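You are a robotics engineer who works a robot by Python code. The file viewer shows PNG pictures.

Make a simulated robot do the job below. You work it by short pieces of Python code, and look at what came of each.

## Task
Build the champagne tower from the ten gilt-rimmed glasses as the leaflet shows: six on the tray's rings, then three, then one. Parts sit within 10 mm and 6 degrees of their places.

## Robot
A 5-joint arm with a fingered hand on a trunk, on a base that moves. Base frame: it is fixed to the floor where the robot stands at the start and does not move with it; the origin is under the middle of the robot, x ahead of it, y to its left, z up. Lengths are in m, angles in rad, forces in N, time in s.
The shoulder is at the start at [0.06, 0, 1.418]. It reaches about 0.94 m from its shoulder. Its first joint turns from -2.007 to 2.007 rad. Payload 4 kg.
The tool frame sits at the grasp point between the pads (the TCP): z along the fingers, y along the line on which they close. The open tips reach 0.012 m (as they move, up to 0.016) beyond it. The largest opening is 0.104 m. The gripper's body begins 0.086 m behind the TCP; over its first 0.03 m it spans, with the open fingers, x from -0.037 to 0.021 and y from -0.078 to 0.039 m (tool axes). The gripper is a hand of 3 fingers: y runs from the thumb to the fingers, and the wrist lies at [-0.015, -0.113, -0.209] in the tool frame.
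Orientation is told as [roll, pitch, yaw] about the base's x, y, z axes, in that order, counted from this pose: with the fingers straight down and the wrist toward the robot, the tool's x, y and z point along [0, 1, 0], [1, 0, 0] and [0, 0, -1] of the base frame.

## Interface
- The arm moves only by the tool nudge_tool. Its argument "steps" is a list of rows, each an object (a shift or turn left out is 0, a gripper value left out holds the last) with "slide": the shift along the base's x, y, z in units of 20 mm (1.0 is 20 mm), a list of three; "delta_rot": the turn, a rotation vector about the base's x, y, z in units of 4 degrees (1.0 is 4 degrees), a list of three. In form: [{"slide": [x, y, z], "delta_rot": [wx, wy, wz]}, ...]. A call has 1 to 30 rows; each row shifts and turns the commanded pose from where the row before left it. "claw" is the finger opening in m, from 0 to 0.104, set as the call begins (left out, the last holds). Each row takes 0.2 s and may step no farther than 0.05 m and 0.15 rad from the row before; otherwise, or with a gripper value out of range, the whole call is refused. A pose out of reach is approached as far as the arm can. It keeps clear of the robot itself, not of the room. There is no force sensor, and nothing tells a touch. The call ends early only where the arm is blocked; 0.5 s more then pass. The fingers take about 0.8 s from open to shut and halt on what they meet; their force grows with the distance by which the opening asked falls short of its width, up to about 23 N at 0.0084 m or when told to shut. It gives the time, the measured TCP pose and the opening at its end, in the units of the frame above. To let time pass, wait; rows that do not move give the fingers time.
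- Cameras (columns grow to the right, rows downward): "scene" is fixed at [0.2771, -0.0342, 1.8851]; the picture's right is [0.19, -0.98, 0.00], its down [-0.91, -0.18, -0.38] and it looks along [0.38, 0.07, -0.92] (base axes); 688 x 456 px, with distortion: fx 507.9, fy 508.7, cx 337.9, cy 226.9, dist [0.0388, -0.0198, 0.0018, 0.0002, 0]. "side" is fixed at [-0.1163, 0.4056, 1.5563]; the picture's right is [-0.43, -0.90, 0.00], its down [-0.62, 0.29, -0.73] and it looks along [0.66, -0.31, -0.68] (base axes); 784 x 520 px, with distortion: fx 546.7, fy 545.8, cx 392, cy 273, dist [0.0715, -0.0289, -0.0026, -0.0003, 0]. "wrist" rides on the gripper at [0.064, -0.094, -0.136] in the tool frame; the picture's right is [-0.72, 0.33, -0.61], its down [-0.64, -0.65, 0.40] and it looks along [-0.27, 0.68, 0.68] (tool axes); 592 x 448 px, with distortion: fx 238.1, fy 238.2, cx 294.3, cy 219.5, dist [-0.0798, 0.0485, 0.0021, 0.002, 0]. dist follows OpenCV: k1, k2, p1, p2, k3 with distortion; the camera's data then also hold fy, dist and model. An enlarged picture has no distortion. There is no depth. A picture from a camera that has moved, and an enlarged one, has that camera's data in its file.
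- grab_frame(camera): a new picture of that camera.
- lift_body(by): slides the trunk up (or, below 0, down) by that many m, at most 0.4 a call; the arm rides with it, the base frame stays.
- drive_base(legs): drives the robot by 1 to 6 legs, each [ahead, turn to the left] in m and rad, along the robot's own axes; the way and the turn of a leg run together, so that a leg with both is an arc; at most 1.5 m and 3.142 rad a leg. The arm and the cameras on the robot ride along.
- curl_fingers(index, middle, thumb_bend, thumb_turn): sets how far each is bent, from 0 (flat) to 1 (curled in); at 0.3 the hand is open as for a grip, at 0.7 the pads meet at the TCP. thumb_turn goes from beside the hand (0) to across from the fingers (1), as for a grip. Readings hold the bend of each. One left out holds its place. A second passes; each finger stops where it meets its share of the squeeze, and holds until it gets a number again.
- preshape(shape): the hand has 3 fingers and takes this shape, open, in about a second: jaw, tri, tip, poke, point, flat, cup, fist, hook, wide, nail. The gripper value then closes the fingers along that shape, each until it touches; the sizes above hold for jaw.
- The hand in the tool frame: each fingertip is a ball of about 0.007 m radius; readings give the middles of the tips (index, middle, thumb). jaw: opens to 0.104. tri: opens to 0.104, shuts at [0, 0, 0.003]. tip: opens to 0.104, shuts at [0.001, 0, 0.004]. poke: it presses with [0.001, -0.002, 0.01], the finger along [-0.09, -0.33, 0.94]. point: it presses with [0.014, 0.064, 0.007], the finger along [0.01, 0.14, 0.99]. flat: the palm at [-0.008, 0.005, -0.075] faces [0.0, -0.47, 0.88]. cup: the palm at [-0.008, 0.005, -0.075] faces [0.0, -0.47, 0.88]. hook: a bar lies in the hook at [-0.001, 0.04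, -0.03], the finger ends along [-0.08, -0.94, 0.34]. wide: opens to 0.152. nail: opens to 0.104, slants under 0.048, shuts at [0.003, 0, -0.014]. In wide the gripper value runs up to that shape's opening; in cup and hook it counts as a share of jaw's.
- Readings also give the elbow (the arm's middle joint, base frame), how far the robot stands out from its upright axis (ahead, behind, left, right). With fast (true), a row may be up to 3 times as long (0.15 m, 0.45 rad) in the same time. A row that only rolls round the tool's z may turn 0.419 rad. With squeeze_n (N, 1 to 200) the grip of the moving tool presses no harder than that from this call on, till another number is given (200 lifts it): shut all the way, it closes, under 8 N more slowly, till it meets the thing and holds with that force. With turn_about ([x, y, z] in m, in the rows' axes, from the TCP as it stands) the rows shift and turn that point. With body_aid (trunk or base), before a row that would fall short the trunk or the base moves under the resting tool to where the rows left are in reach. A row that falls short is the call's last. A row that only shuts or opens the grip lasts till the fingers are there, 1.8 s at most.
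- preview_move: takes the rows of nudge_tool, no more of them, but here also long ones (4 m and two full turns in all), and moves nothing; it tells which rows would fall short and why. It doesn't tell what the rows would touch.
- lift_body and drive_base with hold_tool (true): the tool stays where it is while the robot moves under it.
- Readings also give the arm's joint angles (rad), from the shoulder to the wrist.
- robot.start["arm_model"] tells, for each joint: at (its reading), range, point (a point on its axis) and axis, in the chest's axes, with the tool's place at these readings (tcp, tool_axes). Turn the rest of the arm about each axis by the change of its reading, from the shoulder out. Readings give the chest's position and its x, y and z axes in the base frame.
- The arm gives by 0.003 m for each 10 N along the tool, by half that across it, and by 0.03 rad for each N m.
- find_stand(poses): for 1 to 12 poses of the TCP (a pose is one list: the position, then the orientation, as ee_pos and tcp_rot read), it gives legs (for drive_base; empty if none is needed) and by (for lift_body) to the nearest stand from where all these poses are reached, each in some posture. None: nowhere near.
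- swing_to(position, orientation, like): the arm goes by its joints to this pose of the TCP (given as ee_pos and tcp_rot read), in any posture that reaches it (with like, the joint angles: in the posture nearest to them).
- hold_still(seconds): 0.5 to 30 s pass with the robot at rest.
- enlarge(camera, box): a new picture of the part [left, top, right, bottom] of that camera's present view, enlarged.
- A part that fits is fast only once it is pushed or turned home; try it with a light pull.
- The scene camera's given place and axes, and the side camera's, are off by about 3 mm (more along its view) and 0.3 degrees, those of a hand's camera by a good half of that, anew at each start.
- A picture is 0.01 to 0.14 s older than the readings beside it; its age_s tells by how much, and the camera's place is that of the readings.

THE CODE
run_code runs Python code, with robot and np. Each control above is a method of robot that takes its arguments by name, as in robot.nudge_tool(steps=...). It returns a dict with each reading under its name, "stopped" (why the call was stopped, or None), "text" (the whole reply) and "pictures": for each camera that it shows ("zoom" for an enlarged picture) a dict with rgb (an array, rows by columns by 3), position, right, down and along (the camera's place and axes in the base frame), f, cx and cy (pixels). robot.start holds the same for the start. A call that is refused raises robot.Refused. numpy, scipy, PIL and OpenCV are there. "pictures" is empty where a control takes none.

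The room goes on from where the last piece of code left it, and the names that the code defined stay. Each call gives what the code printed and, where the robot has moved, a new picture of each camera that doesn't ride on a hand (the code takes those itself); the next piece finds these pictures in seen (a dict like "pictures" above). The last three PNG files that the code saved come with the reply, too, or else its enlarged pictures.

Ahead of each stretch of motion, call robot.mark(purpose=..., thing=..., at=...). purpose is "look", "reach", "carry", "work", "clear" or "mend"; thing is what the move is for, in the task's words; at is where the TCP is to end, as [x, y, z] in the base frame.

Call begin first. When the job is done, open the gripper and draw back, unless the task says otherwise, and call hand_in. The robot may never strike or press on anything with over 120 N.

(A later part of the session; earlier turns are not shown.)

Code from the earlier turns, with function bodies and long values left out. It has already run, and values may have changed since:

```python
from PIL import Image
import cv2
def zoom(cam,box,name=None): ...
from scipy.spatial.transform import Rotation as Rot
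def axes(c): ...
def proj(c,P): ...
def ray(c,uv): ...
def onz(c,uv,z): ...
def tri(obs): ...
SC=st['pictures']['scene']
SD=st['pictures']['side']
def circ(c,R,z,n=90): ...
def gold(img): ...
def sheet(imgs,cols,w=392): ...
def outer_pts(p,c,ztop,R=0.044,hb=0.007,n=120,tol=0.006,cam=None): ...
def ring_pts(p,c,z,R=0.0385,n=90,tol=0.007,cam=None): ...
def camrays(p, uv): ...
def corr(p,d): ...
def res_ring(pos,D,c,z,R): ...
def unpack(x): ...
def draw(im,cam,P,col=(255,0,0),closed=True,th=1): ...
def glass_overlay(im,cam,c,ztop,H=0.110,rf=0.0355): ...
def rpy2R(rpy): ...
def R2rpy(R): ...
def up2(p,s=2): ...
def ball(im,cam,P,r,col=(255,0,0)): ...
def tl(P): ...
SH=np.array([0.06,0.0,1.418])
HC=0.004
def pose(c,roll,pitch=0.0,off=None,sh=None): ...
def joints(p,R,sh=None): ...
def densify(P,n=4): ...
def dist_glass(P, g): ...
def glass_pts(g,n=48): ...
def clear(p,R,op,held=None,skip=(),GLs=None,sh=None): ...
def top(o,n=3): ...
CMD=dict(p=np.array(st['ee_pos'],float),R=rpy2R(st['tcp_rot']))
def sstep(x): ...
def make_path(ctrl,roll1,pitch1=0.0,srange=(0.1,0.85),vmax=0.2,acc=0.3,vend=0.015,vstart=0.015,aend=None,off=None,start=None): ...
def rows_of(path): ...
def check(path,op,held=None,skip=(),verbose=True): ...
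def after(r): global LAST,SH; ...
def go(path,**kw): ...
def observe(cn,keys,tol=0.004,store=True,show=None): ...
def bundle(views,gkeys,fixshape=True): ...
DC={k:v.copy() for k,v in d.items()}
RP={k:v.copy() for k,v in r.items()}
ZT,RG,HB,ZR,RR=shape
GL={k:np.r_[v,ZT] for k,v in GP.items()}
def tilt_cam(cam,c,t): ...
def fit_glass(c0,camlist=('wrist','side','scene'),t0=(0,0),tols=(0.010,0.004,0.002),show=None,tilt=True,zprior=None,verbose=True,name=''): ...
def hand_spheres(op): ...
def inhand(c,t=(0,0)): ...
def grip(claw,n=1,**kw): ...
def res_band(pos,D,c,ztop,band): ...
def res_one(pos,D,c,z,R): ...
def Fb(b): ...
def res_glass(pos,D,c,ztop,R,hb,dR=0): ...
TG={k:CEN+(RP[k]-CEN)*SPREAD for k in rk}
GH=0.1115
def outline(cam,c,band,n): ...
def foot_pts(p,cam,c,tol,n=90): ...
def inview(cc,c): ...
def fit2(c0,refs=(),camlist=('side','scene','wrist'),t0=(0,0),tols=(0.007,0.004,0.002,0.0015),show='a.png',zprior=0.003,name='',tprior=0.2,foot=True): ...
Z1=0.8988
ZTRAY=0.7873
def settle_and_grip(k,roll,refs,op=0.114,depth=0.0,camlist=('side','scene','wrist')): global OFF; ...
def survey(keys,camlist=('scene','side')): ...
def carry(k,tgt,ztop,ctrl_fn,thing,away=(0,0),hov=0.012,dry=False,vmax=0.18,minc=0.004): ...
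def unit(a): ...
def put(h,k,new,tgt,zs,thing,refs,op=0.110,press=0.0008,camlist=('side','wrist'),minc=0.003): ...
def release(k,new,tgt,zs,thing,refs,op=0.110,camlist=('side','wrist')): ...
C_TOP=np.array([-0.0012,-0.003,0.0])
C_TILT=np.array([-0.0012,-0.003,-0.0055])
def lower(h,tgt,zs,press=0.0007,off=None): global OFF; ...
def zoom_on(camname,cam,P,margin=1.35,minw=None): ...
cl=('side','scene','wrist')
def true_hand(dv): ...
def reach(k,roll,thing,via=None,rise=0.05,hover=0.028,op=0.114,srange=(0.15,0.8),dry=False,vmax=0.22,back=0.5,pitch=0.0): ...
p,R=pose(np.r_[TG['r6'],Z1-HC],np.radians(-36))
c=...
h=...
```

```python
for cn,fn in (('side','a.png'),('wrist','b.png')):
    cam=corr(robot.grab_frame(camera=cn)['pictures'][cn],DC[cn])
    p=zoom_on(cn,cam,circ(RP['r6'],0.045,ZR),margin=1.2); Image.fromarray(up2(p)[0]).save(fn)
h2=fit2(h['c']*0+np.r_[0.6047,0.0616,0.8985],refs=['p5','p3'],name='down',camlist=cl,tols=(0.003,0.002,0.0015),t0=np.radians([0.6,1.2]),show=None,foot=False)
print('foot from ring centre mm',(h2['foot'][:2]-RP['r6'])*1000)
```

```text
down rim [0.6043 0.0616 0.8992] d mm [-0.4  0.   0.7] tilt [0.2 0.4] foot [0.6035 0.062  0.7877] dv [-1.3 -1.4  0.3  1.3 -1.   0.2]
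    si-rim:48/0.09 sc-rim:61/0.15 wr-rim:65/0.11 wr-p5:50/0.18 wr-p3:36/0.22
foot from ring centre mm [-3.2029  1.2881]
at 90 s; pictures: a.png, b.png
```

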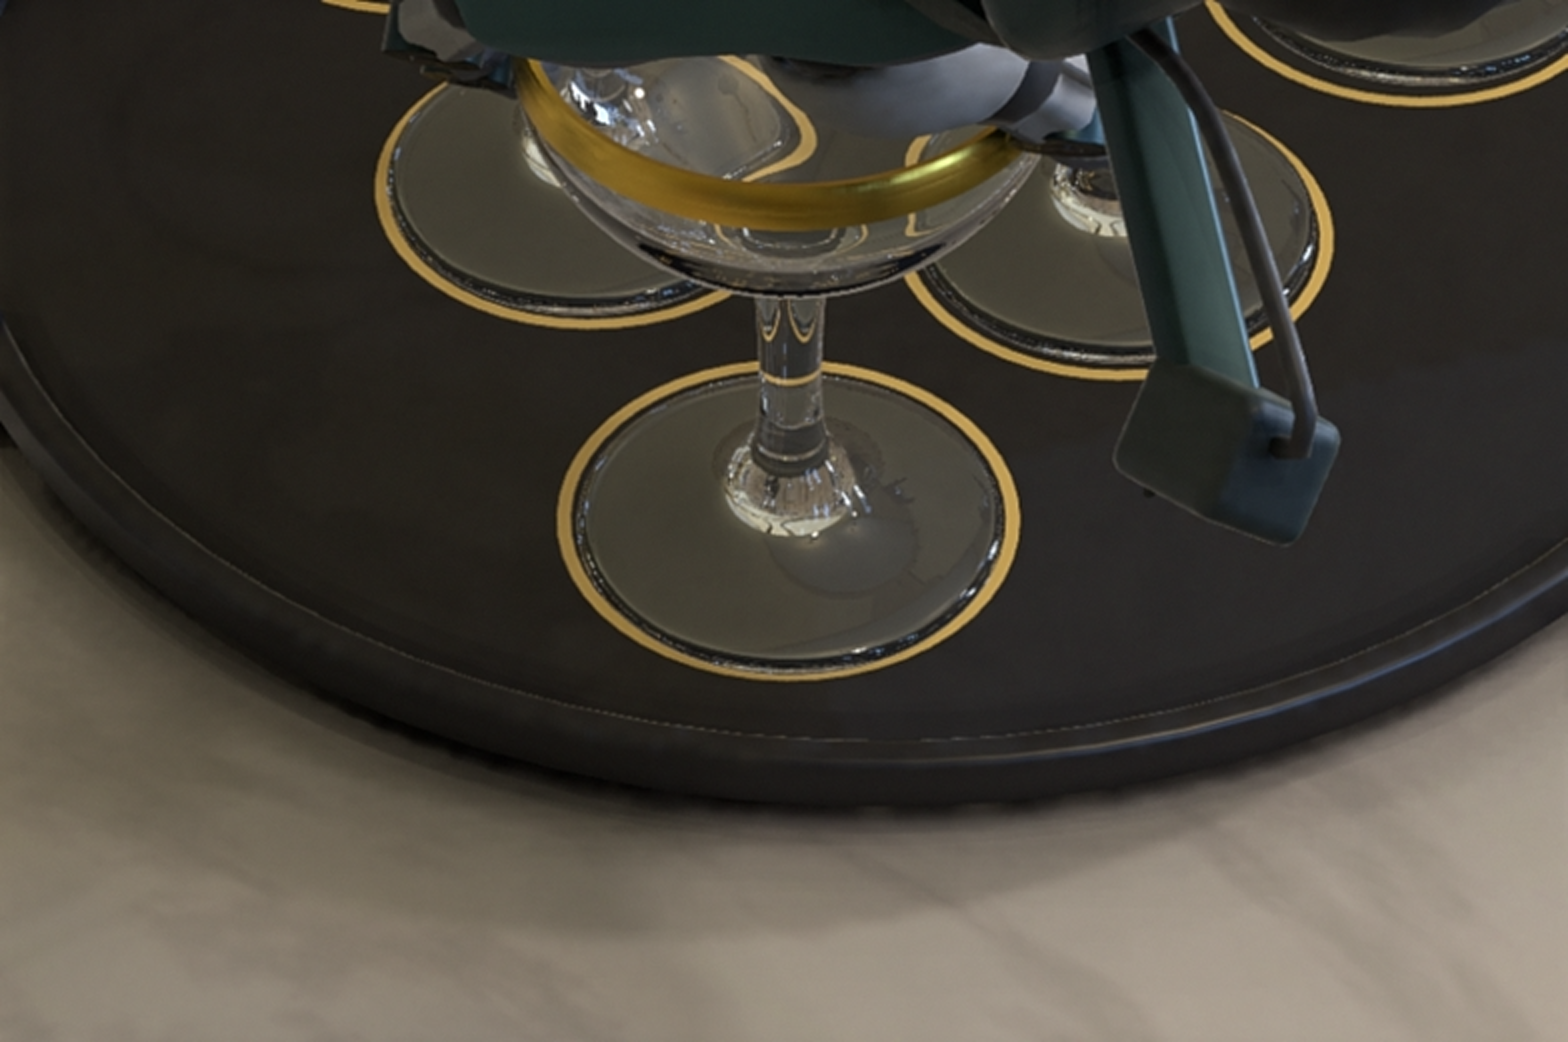

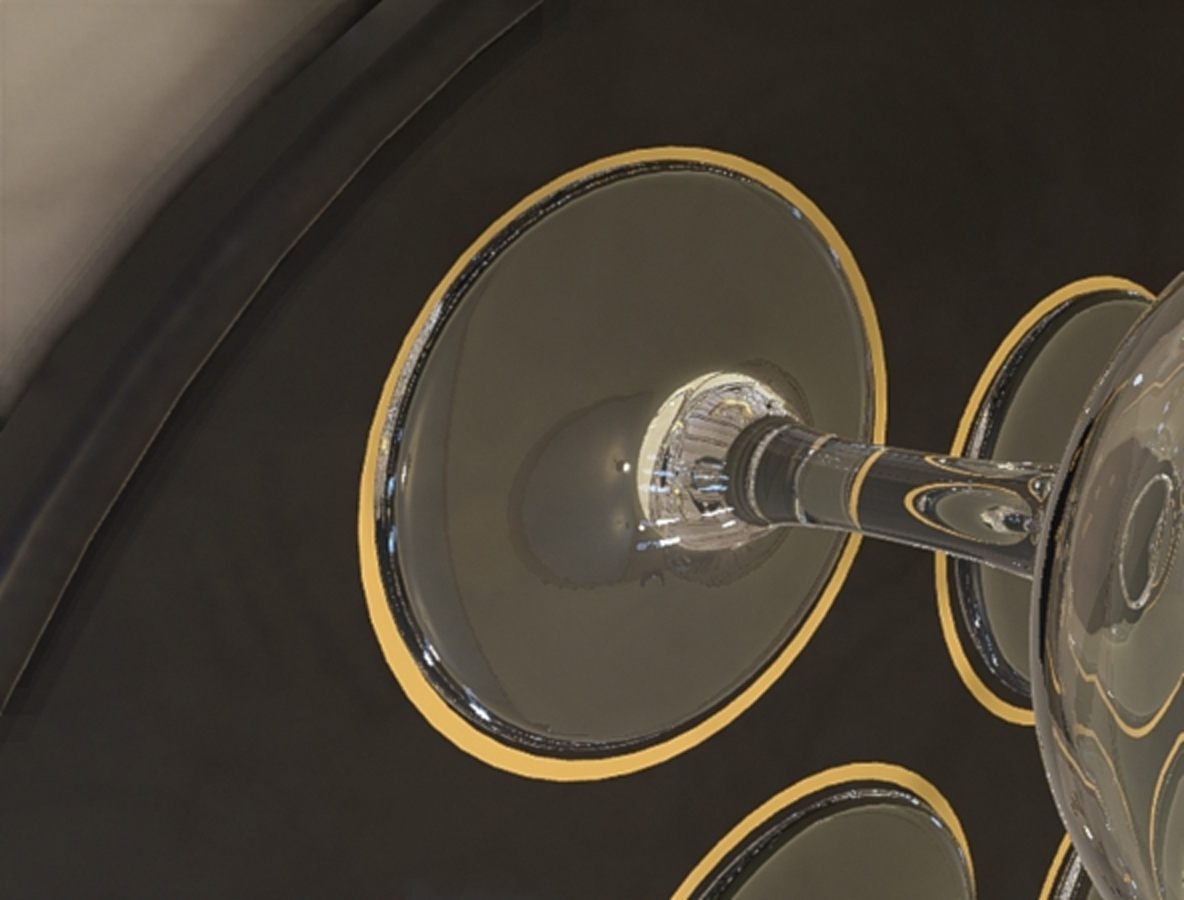

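```python
h3=release('A','p6',TG['r6'],ZTRAY,'sixth glass',['p5','p3'],0.112,cl)
Z2=Z1+GH; Z3=Z2+GH
def pv_pose(c,roll,dx,off):
    p,R=pose(np.array(c)-(dx,0,0),np.radians(roll),off=off); j=joints(p,R)
    t=robot.preview_move(steps=rows_of([(p,R)]))['text'].split('fingertips')[0].strip()
    return t[:160],None if j is None else (round(j['elbow'],2),round(j['wrist'],2),np.round(j['W'],2))
for dx in (0.16,0.18):
    print('drive',dx)
    for n,c,ro,off in (('G',GL['G'],0,C_TOP),('H',GL['H'],-35,C_TILT),('H0',GL['H'],0,C_TOP),('u3',np.r_[TG['u3'],Z2],-35,C_TILT),('u3 near',np.r_[TG['u3']+(-0.04,-0.02),Z2+0.03],-35,C_TILT),('u2',np.r_[TG['u2'],Z2],0,C_TOP),('top',np.r_[TG['top'],Z3+0.03],0,C_TOP),('J',GL['J'],0,C_TOP)):
        print('  ',n,*pv_pose(c,ro,dx,off))
```

```text
t 91.3 stopped None ee [0.6084 0.0615 0.8897] meas-cmd mm [-0.5 -0.6 -1.2] deg [ 0.01 -0.16  0.14] grip 0.1137 SH [0.0583 0.0002 1.2593]
tips [[0.0061, 0.0619, 0.0007], [-0.0114, 0.0633, 0.0021], [0.0005, -0.0622, -0.0015]] bend [0.29, 0.28, 0.38, 0.97]
free rim [0.604  0.0618 0.8981] d mm [-1.3  0.2 -0.7] tilt [0.6 0.7] foot [0.6028 0.0629 0.7867] dv [-1.5 -1.3  0.4  1.3 -1.2 -0.6]
    si-rim:51/0.08 si-foot:47/0.41 sc-rim:66/0.21 wr-rim:73/0.13 wr-foot:32/0.65 wr-p5:40/0.22 wr-p3:37/0.19
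error mm [-1.3  0.2 -0.7]
drive 0.16
   G every row is in reach (np.float64(0.93), np.float64(0.21), array([0.66, 0.07, 1.1 ]))
   H every row is in reach (np.float64(0.32), np.float64(0.27), array([ 0.71, -0.1 ,  1.07]))
   H0 would fall short: row 1 (row 1: the arm is stretched; short by 0.02 m and 0.07 rad; no clear posture reaches the last pose from here; with body_aid the robot lo None
   u3 every row is in reach (np.float64(2.28), np.float64(-0.64), array([0.34, 0.03, 1.19]))
   u3 near would fall short: row 1 (row 1: joint 3 at its end (1 is at the shoulder); short by 0.034 m and 0.017 rad; the last pose is in reach with the trunk moved by 0.1 (np.float64(2.43), np.float64(-0.62), array([0.3 , 0.02, 1.22]))
   u2 would fall short: row 1 (row 1: the arm can't take that pose from this posture; short by 0.119 m and 0.785 rad; another posture of the arm reaches the last pose (np.float64(2.03), np.float64(-0.16), array([ 0.42, -0.05,  1.22]))
   top would fall short: row 1 (row 1: the arm can't take that pose from this posture; short by 0.184 m and 0.733 rad; another posture of the arm reaches the last pose (np.float64(1.98), np.float64(0.24), array([ 0.43, -0.01,  1.36]))
   J every row is in reach (np.float64(1.53), np.float64(-0.14), array([ 0.46, -0.27,  1.1 ]))
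drive 0.18
   G every row is in reach (np.float64(1.05), np.float64(0.15), array([0.64, 0.07, 1.1 ]))
   H every row is in reach (np.float64(0.57), np.float64(0.14), array([ 0.69, -0.1 ,  1.07]))
   H0 every row is in reach None
   u3 every row is in reach (np.float64(2.34), np.float64(-0.68), array([0.32, 0.03, 1.19]))
   u3 near would fall short: row 1 (row 1: joint 3 at its end (1 is at the shoulder); short by 0.055 m and 0.035 rad; the last pose is in reach with the trunk moved by 0.1 (np.float64(2.49), np.float64(-0.66), array([0.28, 0.02, 1.22]))
   u2 would fall short: row 1 (row 1: the arm can't take that pose from this posture; short by 0.133 m and 0.838 rad; another posture of the arm reaches the last pose (np.float64(2.09), np.float64(-0.2), array([ 0.4 , -0.05,  1.22]))
   top would fall short: row 1 (row 1: the arm can't take that pose from this posture; short by 0.199 m and 0.768 rad; another posture of the arm reaches the last pose (np.float64(2.05), np.float64(0.22), array([ 0.41, -0.01,  1.36]))
   J every row is in reach (np.float64(1.59), np.float64(-0.18), array([ 0.44, -0.26,  1.1 ]))
at 91 s; pictures: scene, side, b.png
```

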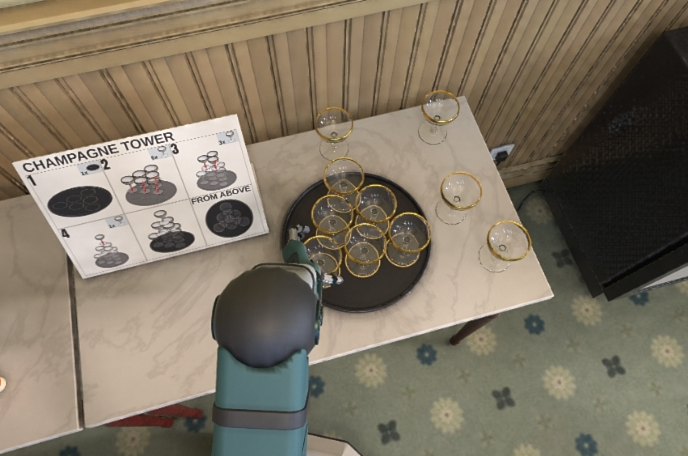

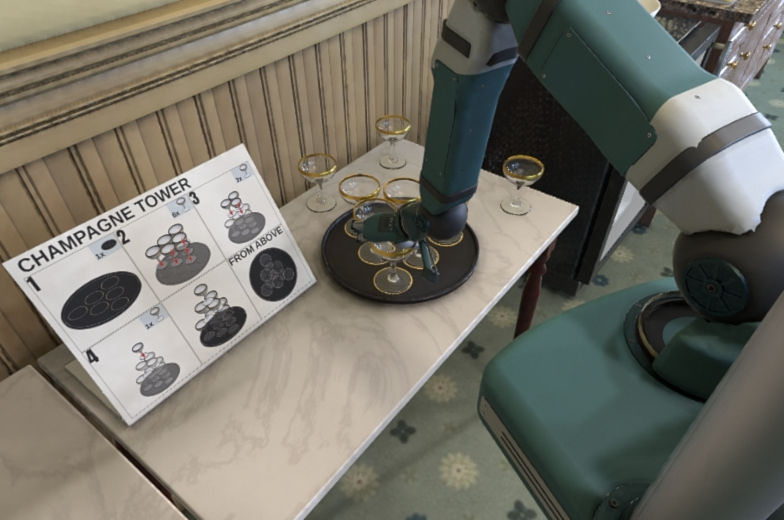

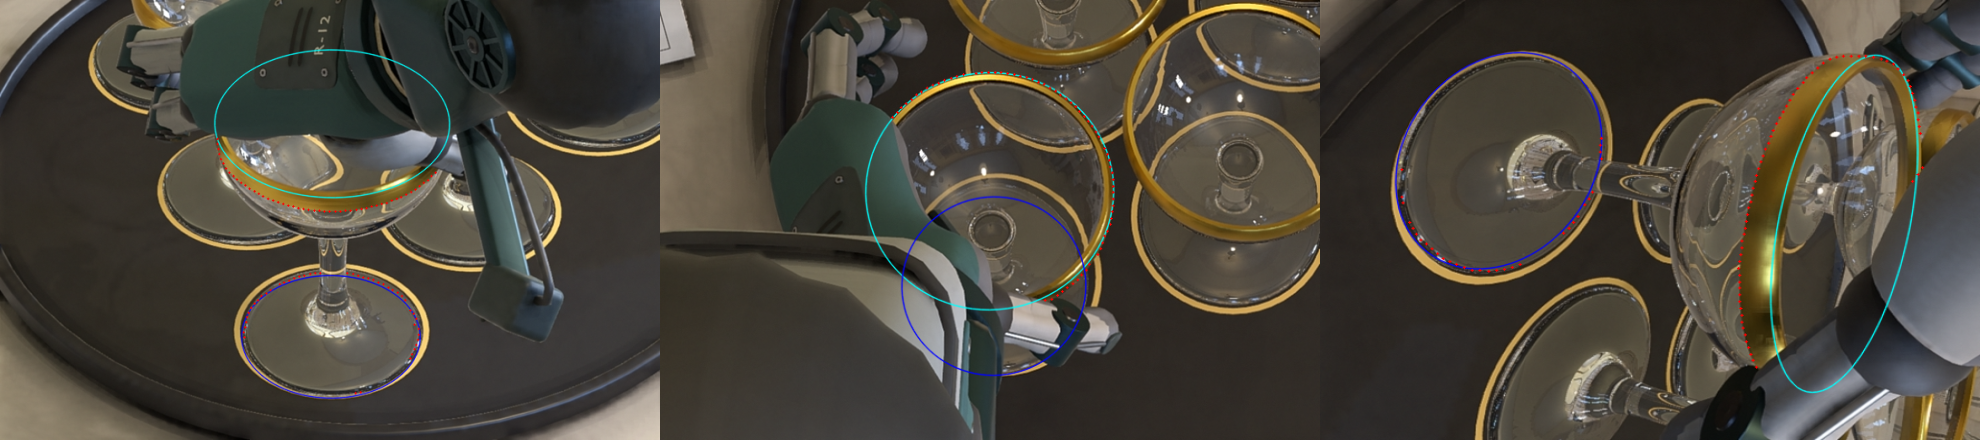

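```python
sh3=SH+(0.19,0,0)
def G_(*ks): 
    d_={k:v for k,v in GL.items() if k.startswith('p')}
    for k in ks: d_[k]=np.r_[TG[k],Z2]
    return d_
for k,others,rolls in (('u1',('u3',),(-30,-35,-40,-45,35,45)),('u3',('u1',),(-30,-33,-36)),('u3',(),(0,)),('u2',('u1','u3'),(0,))):
    for ro in rolls:
        off=C_TILT if ro else C_TOP
        p,R=pose(np.r_[TG[k],Z2-HC],np.radians(ro),off=off,sh=sh3); j=joints(p,R,sh3)
        print(k,others,ro,round(np.degrees(R2rpy(R)[2])),'elbow',round(j['elbow'],2),[top(clear(p,R,op,GLs=G_(*others),sh=sh3),2) for op in (0.08,0.095,0.112)])
for dx in (0.17,0.19,0.21):
  for ro in (-35,-45):
    s_=SH+(dx,0,0); p,R=pose(GL['H']-(0,0,HC),np.radians(ro),off=C_TILT,sh=s_); j=joints(p,R,s_)
    GG=G_('u3'); GG['I']=GL['I']; GG['J']=GL['J']
    print(dx,ro,'H elbow',round(j['elbow'],2),top(clear(p,R,0.114,GLs=GG,sh=s_),3))
# wall
for a,b in (((465,97),None),):
    pass
print('table back corner',onz(corr(SC,DC['scene']),(465,97),0.7805), 'H n-dist to back edge',(onz(corr(SC,DC['scene']),(465,97),0.7805)[0,:2]-GL['H'][:2])@unit(26.5),'G',(onz(corr(SC,DC['scene']),(465,97),0.7805)[0,:2]-GL['G'][:2])@unit(26.5))
z=zoom('side',[200,0,520,212],'a.png'); z=zoom('scene',[260,0,560,199],'b.png')
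```

```text
u1 ('u3',) -30 38 elbow 2.05 [[('u3:thumb', 8.5), ('p2:thumb', 88.5)], [('u3:thumb', 6.6), ('p2:thumb', 89.6)], [('u3:thumb', 4.9), ('p2:thumb', 93.0)]]
u1 ('u3',) -35 42 elbow 2.08 [[('u3:thumb', 9.1), ('p2:thumb', 89.3)], [('u3:thumb', 7.7), ('p2:thumb', 90.1)], [('u3:thumb', 6.8), ('p1:idx', 92.5)]]
u1 ('u3',) -40 46 elbow 2.1 [[('u3:thumb', 8.9), ('p1:idx', 89.8)], [('u3:thumb', 8.0), ('p1:idx', 90.4)], [('u3:thumb', 7.2), ('p1:idx', 91.8)]]
u1 ('u3',) -45 49 elbow 2.12 [[('u3:thumb', 8.1), ('p1:idx', 89.6)], [('u3:thumb', 7.3), ('p1:idx', 90.1)], [('u3:thumb', 6.8), ('p1:idx', 91.4)]]
u1 ('u3',) 35 -38 elbow 2.11 [[('u3:thumb', 6.0), ('p2:mid', 84.1)], [('u3:thumb', 3.4), ('p2:mid', 85.4)], [('u3:thumb', 1.0), ('p2:mid', 88.9)]]
u1 ('u3',) 45 -44 elbow 2.15 [[('u3:thumb', 5.9), ('p2:mid', 84.1)], [('u3:thumb', 4.2), ('p2:mid', 85.1)], [('u3:thumb', 2.8), ('p2:mid', 88.0)]]
u3 ('u1',) -30 40 elbow 2.34 [[('u1:mid', 3.1), ('p5:thumb', 88.6)], [('u1:mid', 1.4), ('p5:thumb', 89.6)], [('u1:mid', 1.9), ('p5:thumb', 92.9)]]
u3 ('u1',) -33 43 elbow 2.36 [[('u1:mid', 4.5), ('p5:thumb', 89.0)], [('u1:mid', 3.5), ('p5:thumb', 90.0)], [('u1:mid', 4.8), ('p4:idx', 92.5)]]
u3 ('u1',) -36 45 elbow 2.37 [[('u1:mid', 6.0), ('p4:idx', 89.5)], [('u1:mid', 5.5), ('p4:idx', 90.3)], [('u1:mid', 7.4), ('p4:idx', 92.0)]]
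u3 () 0 2 elbow 2.27 [[('p4:mid', 93.4), ('p6:thumb', 93.8)], [('p4:mid', 94.7), ('p6:thumb', 95.1)], [('p4:mid', 98.5), ('p6:thumb', 98.7)]]
u2 ('u1', 'u3') 0 -9 elbow 2.12 [[('u3:thumb', 23.5), ('u1:idx', 27.6)], [('u3:thumb', 23.0), ('u1:idx', 28.6)], [('u3:thumb', 23.4), ('u1:idx', 30.5)]]
0.17 -35 H elbow 0.45 [('p2:cam', 78.4), ('p1:cam', 84.7), ('u3:arm', 99.3)]
0.17 -45 H elbow 0.59 [('p2:cam', 55.4), ('p1:cam', 72.7), ('I:cam', 80.4)]
0.19 -35 H elbow 0.65 [('p2:cam', 78.5), ('p1:cam', 84.4), ('I:cam', 104.1)]
0.19 -45 H elbow 0.76 [('p2:cam', 55.4), ('p1:cam', 72.3), ('I:cam', 81.0)]
0.21 -35 H elbow 0.8 [('p2:cam', 78.6), ('p1:cam', 84.1), ('I:thumb', 104.2)]
0.21 -45 H elbow 0.89 [('p2:cam', 55.4), ('p1:cam', 71.8), ('I:cam', 81.6)]
table back corner [[ 1.1441 -0.2057  0.7805]] H n-dist to back edge 0.07929933852181324 G 0.060101219955525725
at 91 s; pictures: a.png, b.png
```

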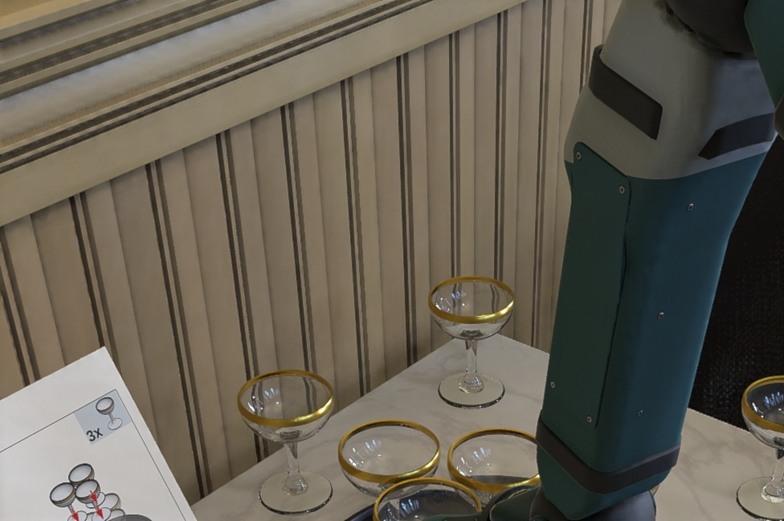

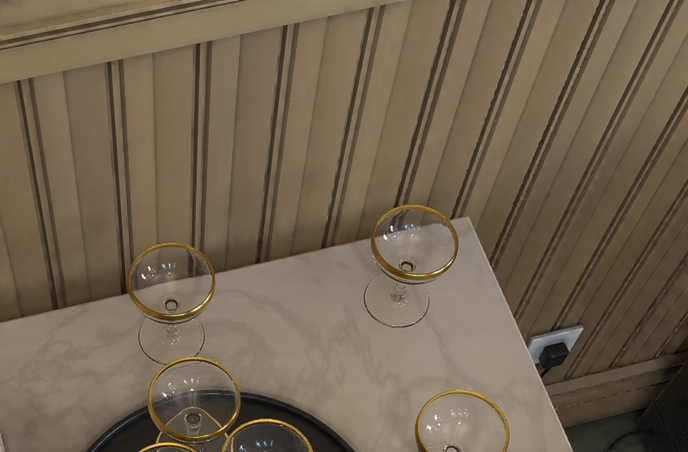

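```python
pa=corr(zoom('side',[200,0,520,212]),DC['side']); pb=corr(zoom('scene',[230,0,530,199]),DC['scene'])
e1=onz(corr(SC,DC['scene']),(85,428),0.7805)[0]; e2=onz(corr(SC,DC['scene']),(552,296),0.7805)[0]
ang=np.degrees(np.arctan2((e2-e1)[0],-(e2-e1)[1])); print('normal',ang)
n_=unit(ang); t_=unit(ang-90); s0=GL['G'][:2]@t_
def ortho(p,dist,ss,zz):
    S,Zz=np.meshgrid(ss,zz); P=np.c_[np.outer(S.ravel(),t_)+dist*n_,Zz.ravel()]
    uv=proj(p,P).astype(np.float32); return cv2.remap(p['rgb'],uv[:,0].reshape(S.shape),uv[:,1].reshape(S.shape),cv2.INTER_LINEAR)
ss=np.arange(s0-0.05,s0+0.25,0.001); zz=np.arange(1.0,0.9,-0.001); out=[]
for dist in np.arange(0.90,1.12,0.002):
    a=ortho(pa,dist,ss,zz).mean(2); b=ortho(pb,dist,ss,zz).mean(2)
    a=a-cv2.GaussianBlur(a,(0,0),10); b=b-cv2.GaussianBlur(b,(0,0),10); out.append((np.corrcoef(a.ravel(),b.ravel())[0,1],dist))
print(sorted(out)[::-1][:8]); DW=max(out)[1]
print('G to wall',DW-GL['G'][:2]@n_,'H',DW-GL['H'][:2]@n_)
zz=np.arange(1.25,0.75,-0.001); ss=np.arange(s0-0.2,s0+0.4,0.001)
Image.fromarray(np.hstack([ortho(corr(SD,DC['side']),DW,ss,zz),ortho(corr(SC,DC['scene']),DW,ss,zz)])).save('a.png')
```

```text
normal 26.614527846525124
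[(np.float64(0.9137290827195208), np.float64(0.9800000000000001)), (np.float64(0.8291706078899032), np.float64(0.9820000000000001)), (np.float64(0.7245526281723162), np.float64(0.9780000000000001)), (np.float64(0.5122370028570218), np.float64(0.9840000000000001)), (np.float64(0.354097231122596), np.float64(0.9760000000000001)), (np.float64(0.33354485500836006), np.float64(1.0)), (np.float64(0.31089026774683987), np.float64(1.0020000000000002)), (np.float64(0.26590558913395834), np.float64(0.914))]
G to wall 0.10861119659818508 H 0.12831346743833993
at 91 s; pictures: a.png
```

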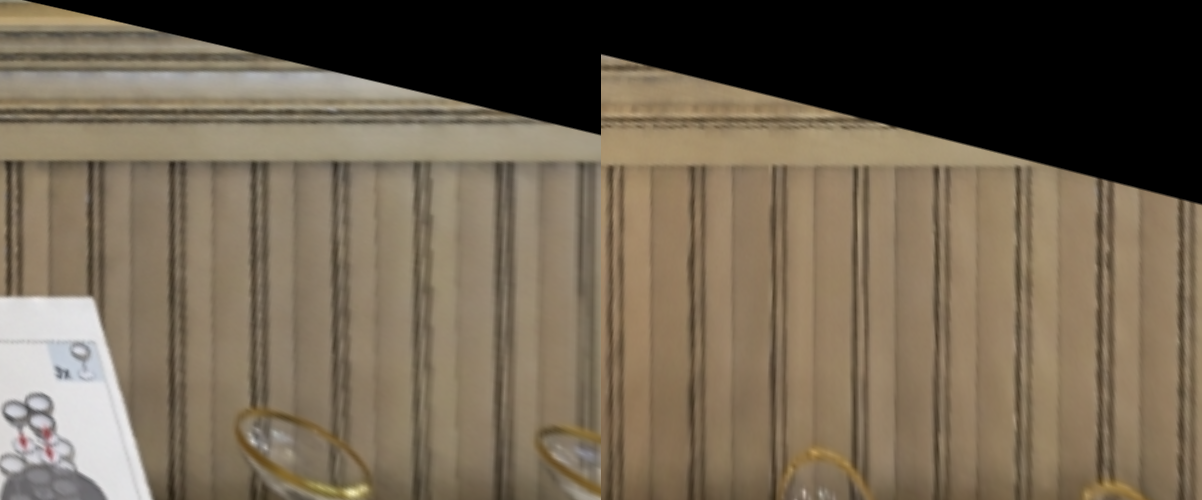

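```python
_clear0=clear
def clear(p,R,op,held=None,skip=(),GLs=None,sh=None):
    out=_clear0(p,R,op,held,skip,GLs,sh)
    P,r,lab=hand_spheres(op); P=p+P@R.T
    out['wall']=np.min(np.where(P[:,2]+r>1.08,DW-0.045,DW)-P[:,:2]@n_-r)
    return out
C_T=C_TOP
c0=CMD['p']+CMD['R']@C_T; b=-CMD['R'][:,2].copy(); b[2]=0
path=make_path([c0+(0,0,0.03)+b*0.02,c0+(0,0,0.075)+b*0.04,(0.65,0.105,0.985),(0.70,0.10,0.975)],0.0,srange=(0.25,1.0))
m=check(path,0.114); pv=robot.preview_move(steps=rows_of(path))['text']; print(pv)
assert m>0.002 and pv.startswith('every')
robot.mark(purpose='reach',thing='seventh glass',at=[float(v) for v in GL['G']-(0,0,HC)])
r0=go(path)
b0=np.array(r0['robot x, y, heading']); ch0=np.array(r0['chest position']); A0=np.array(r0['chest axes']).T
r=robot.drive_base(legs=[[0.18,0.0]]); print(r['text'])
ch1=np.array(r['chest position']); A1=np.array(r['chest axes']).T
dR=A1@A0.T; U,_,Vt=np.linalg.svd(dR); dR=U@Vt
CMD['p']=ch1+dR@(CMD['p']-ch0); CMD['R']=dR@CMD['R']; after(r)
```

```text
14 rows; clearances mm: [('p6:thumb', 6.6, 0), ('p4:mid', 14.1, 0), ('p5:thumb', 39.3, 0), ('p1:mid', 68.6, 13), ('p4:idx', 72.5, 4)]
every row is in reach
fingertips at the last pose, as now bent (base frame): [[0.763, 0.115, 0.973], [0.767, 0.098, 0.972], [0.64, 0.093, 0.975]]
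t 94.4 stopped None ee [0.7027 0.1004 0.9741] meas-cmd mm [-0.1 -1.2 -0.9] deg [-0.07  0.11 -0.05] grip 0.1126 SH [0.0584 0.0002 1.2593]
time_s: 96.4
ee_pos: [0.8811, 0.1005, 0.974]
tcp_rot: [-0.002, -0.003, 0.134]
gripper_width: 0.1126
shape: wide
bend: [0.29, 0.28, 0.38, 0.97]
fingertips: [[0.0061, 0.0619, 0.0007], [-0.0114, 0.0633, 0.0021], [0.0004, -0.0636, -0.0013]]
joint angles: [-0.133, 0.904, 0.0, 1.576, 0.0, 0.014, -0.003]
elbow: [0.5263, 0.0398, 1.4398]
trunk travel left (down, up): [-0.773, 0.217]
robot x, y, heading: [0.1791, -0.0012, -0.002]
stands out: [0.783, 0.286, 0.326, 0.326]
chest position: [0.178, -0.0004, 1.2599]
chest axes: [[1.0, 0.0003, 0.0004], [-0.0003, 1.0, -0.0001], [-0.0004, 0.0001, 1.0]]
t 96.4 stopped None ee [0.8811 0.1005 0.974 ] meas-cmd mm [-1.5 -0.7 -2. ] deg [-0.09 -0.15  0.05] grip 0.1126 SH [ 0.238  -0.0004  1.2599]
at 96 s; pictures: scene, side
```

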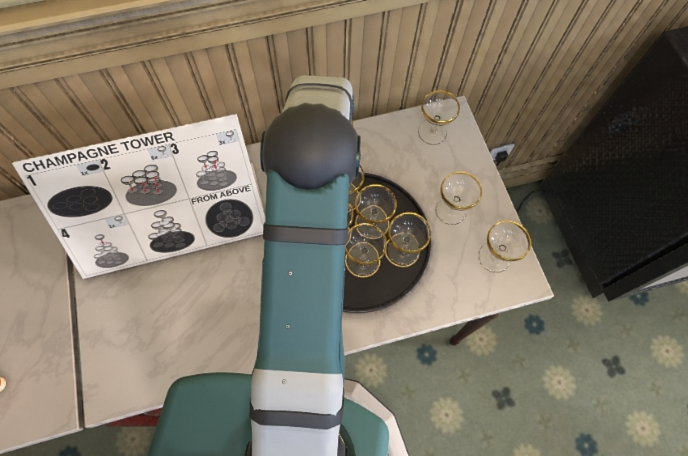

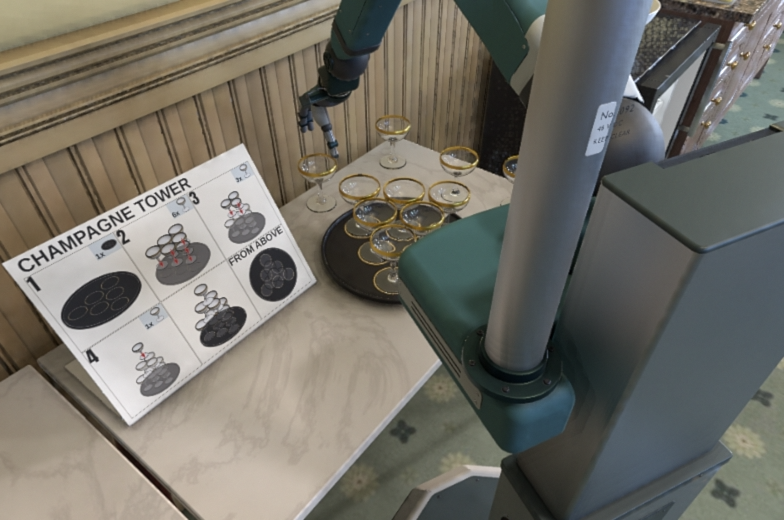

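```python
CMD['p']=CMD['p']+np.array([-0.0006,-0.0003,-0.0012])
res=survey(['p1','p2','p3','p4','p5','p6','G','H','I','J'])
h=fit2(GL['G'],refs=['p1','H'],name='check G',tols=(0.006,0.003,0.0015),zprior=0.0005,tprior=0.02,camlist=('side','wrist'))
tp,tR=true_hand(h['dv']); print('true-cmd',(tp-CMD['p'])*1000,np.degrees(Rot.from_matrix(tR@CMD['R'].T).as_rotvec()))
c1=GL['G']-(0,0,HC)
path=make_path([c1+(-0.01,0,0.08),c1+(0,0,0.055),c1+(0,0,0.028)],0.0,vmax=0.12)
m=check(path,0.114); pv=robot.preview_move(steps=rows_of(path))['text']; print(pv)
if np.linalg.norm(h['c']-GL['G'])<0.002 and m>0.005:
    go(path); h=settle_and_grip('G',0,['p1','H'],camlist=('side','wrist'))
```

```text
survey  p1:[0.1 0. ](n157,0.20) p2:[-0.2  0.1](n240,0.26) p3:[0.1 0.1](n240,0.28) p4:[-0.1 -0.1](n143,0.23) p5:[ 0.  -0.3](n221,0.30) p6:[-0.2  0.1](n100,0.16) G:[0.1 0.1](n120,0.16) H:[0. 0.](n239,0.16) I:[0.1 0. ](n240,0.12) J:[ 0.1 -0. ](n164,0.13)
check G rim [0.9255 0.0988 0.8913] d mm [ 0.4 -0.1 -0.3] tilt [-0.1  0. ] foot [0.9254 0.0987 0.7798] dv [-0.3  0.6 -0.  -0.9 -1.6 -1. ]
    si-rim:119/0.15 si-foot:87/0.40 wr-rim:116/0.12 wr-foot:57/0.11 wr-p1:62/0.23 wr-H:89/0.19
true-cmd [-1.5667 -0.5857 -1.4329] [-0.1007 -0.0383  0.0967]
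6 rows; clearances mm: [('G:thumb', 22.0, 5), ('p1:thumb', 31.3, 5), ('wall', 36.2, 5), ('G:idx', 44.7, 3), ('G:mid', 57.9, 2)]
every row is in reach
fingertips at the last pose, as now bent (base frame): [[0.989, 0.114, 0.914], [0.992, 0.097, 0.913], [0.865, 0.092, 0.916]]
t 98.0 stopped None ee [0.9293 0.0995 0.9153] meas-cmd mm [ 1.4 -1.  -0.3] deg [-0.04 -0.12  0.09] grip 0.1126 SH [ 0.2383 -0.0004  1.2599]
check G rim [0.9254 0.0989 0.8914] d mm [ 0.3 -0.  -0.2] tilt [-0.1  0.1] foot [0.9252 0.0987 0.7799] dv [-1.6  0.8 -0.4 -1.9 -3.1  0.1]
    si-rim:106/0.16 si-foot:86/0.38 wr-rim:76/0.17 wr-foot:52/0.11 wr-H:60/0.10
4 rows; clearances mm: [('G:thumb', 7.7, 3), ('p1:thumb', 26.6, 2), ('wall', 36.2, 0), ('leaf', 81.9, 3), ('p4:thumb', 113.0, 2)]
t 99.3 stopped None ee [0.928  0.1011 0.887 ] meas-cmd mm [ 0.1  0.6 -0.6] deg [-0.04 -0.12  0.09] grip 0.1126 SH [ 0.2384 -0.0004  1.2599]
t 100.5 stopped None ee [0.9281 0.1012 0.8869] meas-cmd mm [ 0.2  0.7 -0.7] deg [-0.06 -0.01  0.09] grip 0.0824 SH [ 0.2384 -0.0004  1.2599]
tips [[0.0063, 0.0459, 0.0041], [-0.0105, 0.0458, 0.0035], [0.0001, -0.049, 0.0037]] bend [0.4, 0.4, 0.37, 0.99]
gripped rim [0.9239 0.0984 0.8911] d mm [-1.2 -0.5 -0.5] tilt [-0.1 -0.1] foot [0.9242 0.0982 0.7796] dv [-0.8  0.4  0.1 -1.1 -1.6  0.8]
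    si-rim:96/0.18 si-foot:82/0.45 wr-rim:65/0.17 wr-foot:54/0.12 wr-H:26/0.15
OFF [-1.582  -4.2332  0.479 ]
at 101 s; pictures: scene, side, a.png, b.png
```

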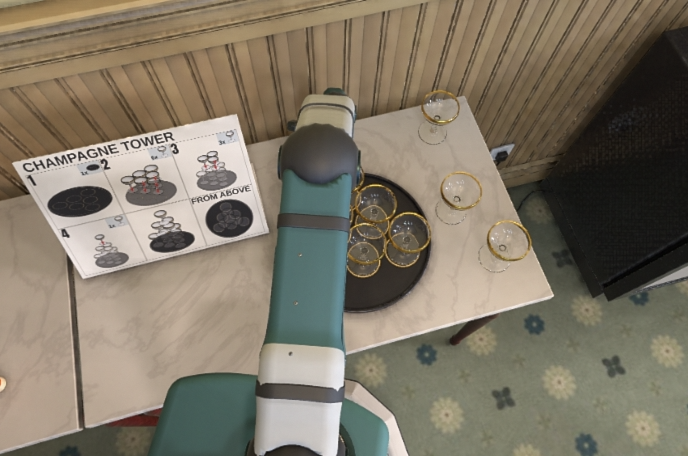

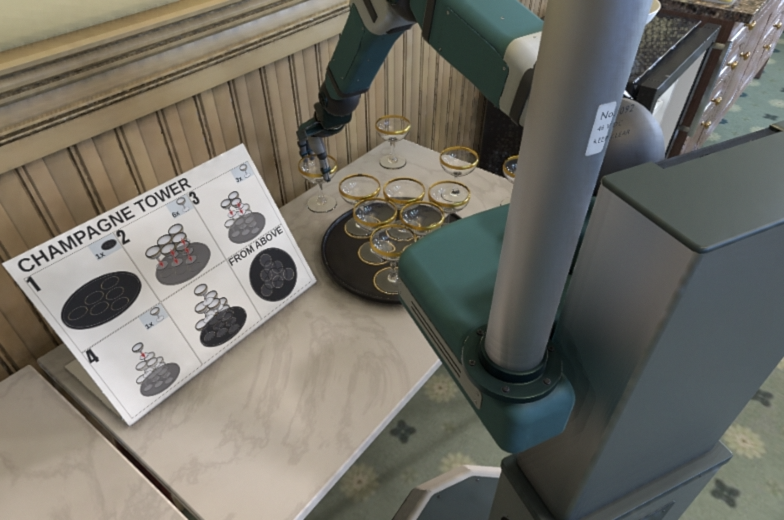

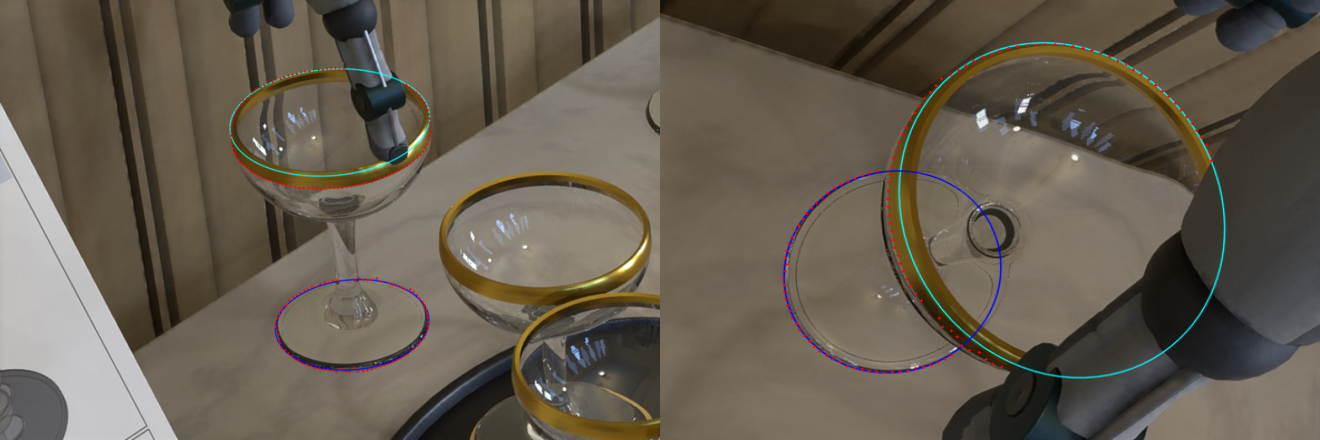

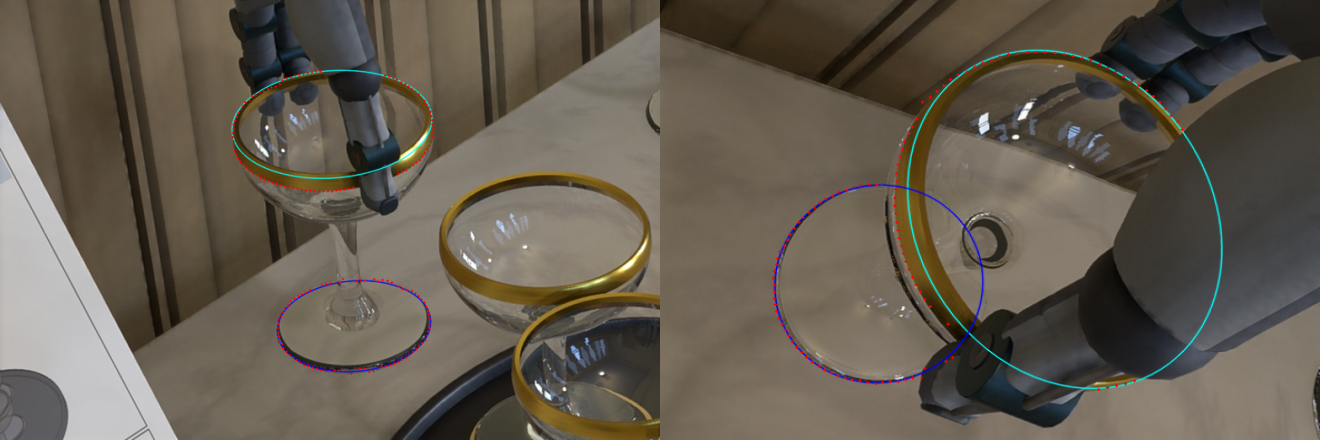

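```python
c=carry('G',TG['u3'],Z2,lambda c0,c1:[c0+(0,0,0.04),c0+(-0.008,-0.002,0.11),c0+(-0.03,-0.008,0.165),(0.78,0.06,1.055),c1+(0.005,0.002,0.035),c1+(0,0,0.015)],'seventh glass to the second tier',hov=0.012)
if c is not None:
    h=fit2(c,refs=['p1','p2','p4','p5','p6'],name='held',tols=(0.01,0.006,0.004,0.002,0.0015),camlist=('side','wrist')); print('target',TG['u3'],Z1)
```

```text
17 rows; clearances mm: [('p4:held', 12.0, 16), ('p5:held', 12.0, 16), ('p6:held', 12.0, 16), ('wall', 25.7, 3), ('p2:held', 31.9, 16)]
every row is in reach
t 104.4 stopped None ee [0.6551 0.0348 1.0178] meas-cmd mm [-0.2  1.8 -1. ] deg [-0.23  0.1   0.41] grip 0.0825 SH [ 0.2385 -0.0005  1.2598]
[[0.0063, 0.0459, 0.0041], [-0.0105, 0.0458, 0.0035], [0.0003, -0.0488, 0.0031]]
held rim [0.6526 0.0299 1.0213] d mm [ 1.5 -1.4 -1. ] tilt [ 0.1 -0.1] foot [0.6528 0.0301 0.9098] dv [ 0.7 -0.3  3.1 -0.5 -2.6 -0.6]
    si-rim:97/0.21 si-foot:72/0.72 wr-rim:66/0.13 wr-foot:37/0.34 wr-p1:96/0.15 wr-p2:26/0.76 wr-p4:75/0.22 wr-p5:58/0.22 wr-p6:118/0.16
target [0.6511 0.0313] 0.8988
at 104 s; pictures: scene, side, a.png
```

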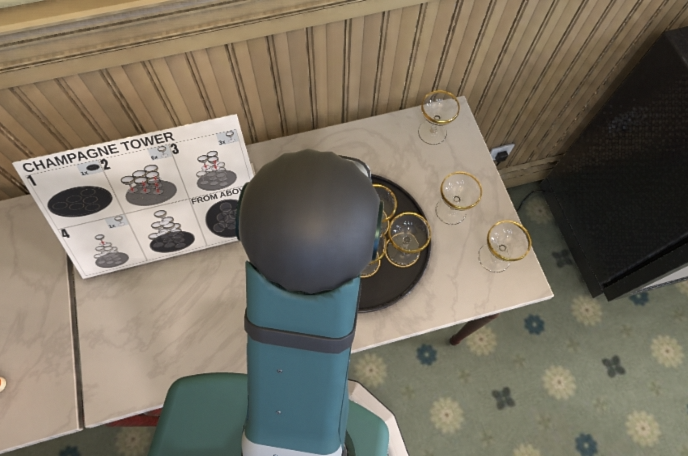

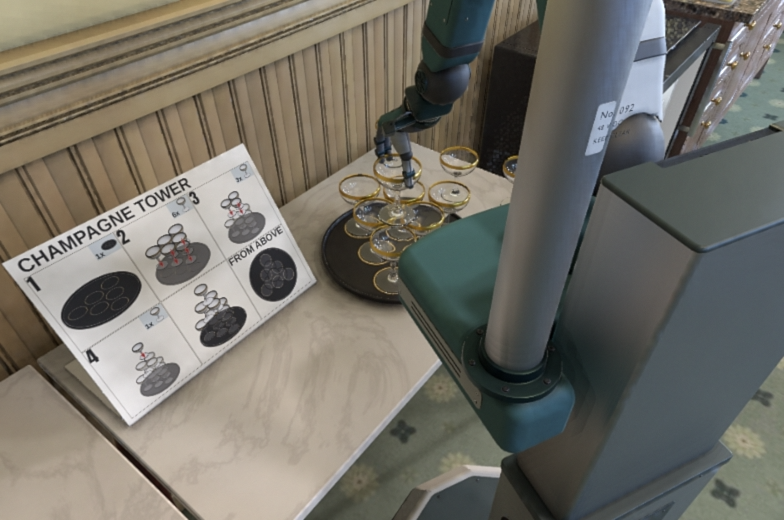

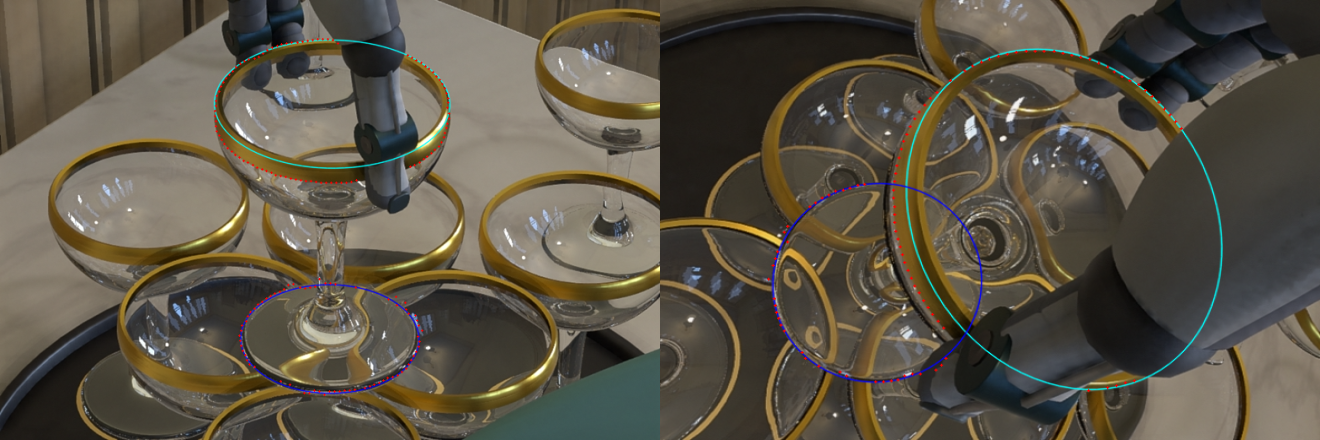

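```python
h3=put(h,'G','u3',TG['u3'],Z1+0.0005,'seventh glass',['p1','p4','p5','p6'],op=0.112,press=0.0007)
survey(['p1','p2','p3','p4','p5','p6']);
```

```text
move mm [ -1.5   1.3 -11.2] roll,pitch change [-0.1  0.1]
4 rows; clearances mm: [('p4:mid', 94.8, 3), ('p6:thumb', 95.4, 3), ('p2:mid', 96.7, 3), ('p5:thumb', 98.4, 3), ('p1:idx', 104.9, 3)]
t 105.6 stopped None ee [0.6549 0.0341 1.0068] meas-cmd mm [ 1.1 -0.3 -0.8] deg [-0.16  0.11  0.1 ] grip 0.0824 SH [ 0.2384 -0.0004  1.2599]
down rim [0.6509 0.031  1.0105] d mm [-0.2 -0.3 -0.3] tilt [-0.1 -0. ] foot [0.6509 0.0309 0.899 ] dv [-0.7  0.5  2.1 -0.8 -3.8  0. ]
    si-rim:92/0.23 si-foot:75/0.46 wr-rim:66/0.16 wr-foot:40/0.28 wr-p1:91/0.15 wr-p4:80/0.26 wr-p5:58/0.20 wr-p6:117/0.15
foot error mm [-0.2 -0.4 -0.3] open clearance [('p4:mid', 99.8), ('p6:thumb', 100.2), ('p2:mid', 100.9)]
t 107.1 stopped None ee [0.655  0.0342 1.0065] meas-cmd mm [ 1.2 -0.2 -1.1] deg [-0.16 -0.01  0.1 ] grip 0.1086 SH [ 0.2384 -0.0004  1.2598]
tips [[0.0063, 0.063, 0.0006], [-0.0107, 0.0632, 0.0019], [-0.0002, -0.0635, -0.0005]] bend [0.27, 0.28, 0.38, 0.97]
free rim [0.6505 0.031  1.0105] d mm [-0.6 -0.3 -0.3] tilt [-0.1 -0.1] foot [0.6507 0.0309 0.899 ] dv [-0.8  0.4  2.2 -1.  -3.7 -0.4]
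    si-rim:89/0.25 si-foot:71/0.49 wr-rim:64/0.11 wr-foot:36/0.33 wr-p1:97/0.17 wr-p4:77/0.25 wr-p5:42/0.27 wr-p6:118/0.15
error mm [-0.6 -0.3 -0.3]
survey  p1:[ 0.3 -0.2](n110,0.14) p2:[-0.2 -0.1](n139,0.26) p3:[0.1 0.1](n240,0.29) p4:[ 0.1 -0. ](n100,0.22) p5:[-0.1 -0.5](n158,0.25) p6:[-0.3  0.1](n101,0.24)
at 107 s; pictures: scene, side, a.png, b.png
```

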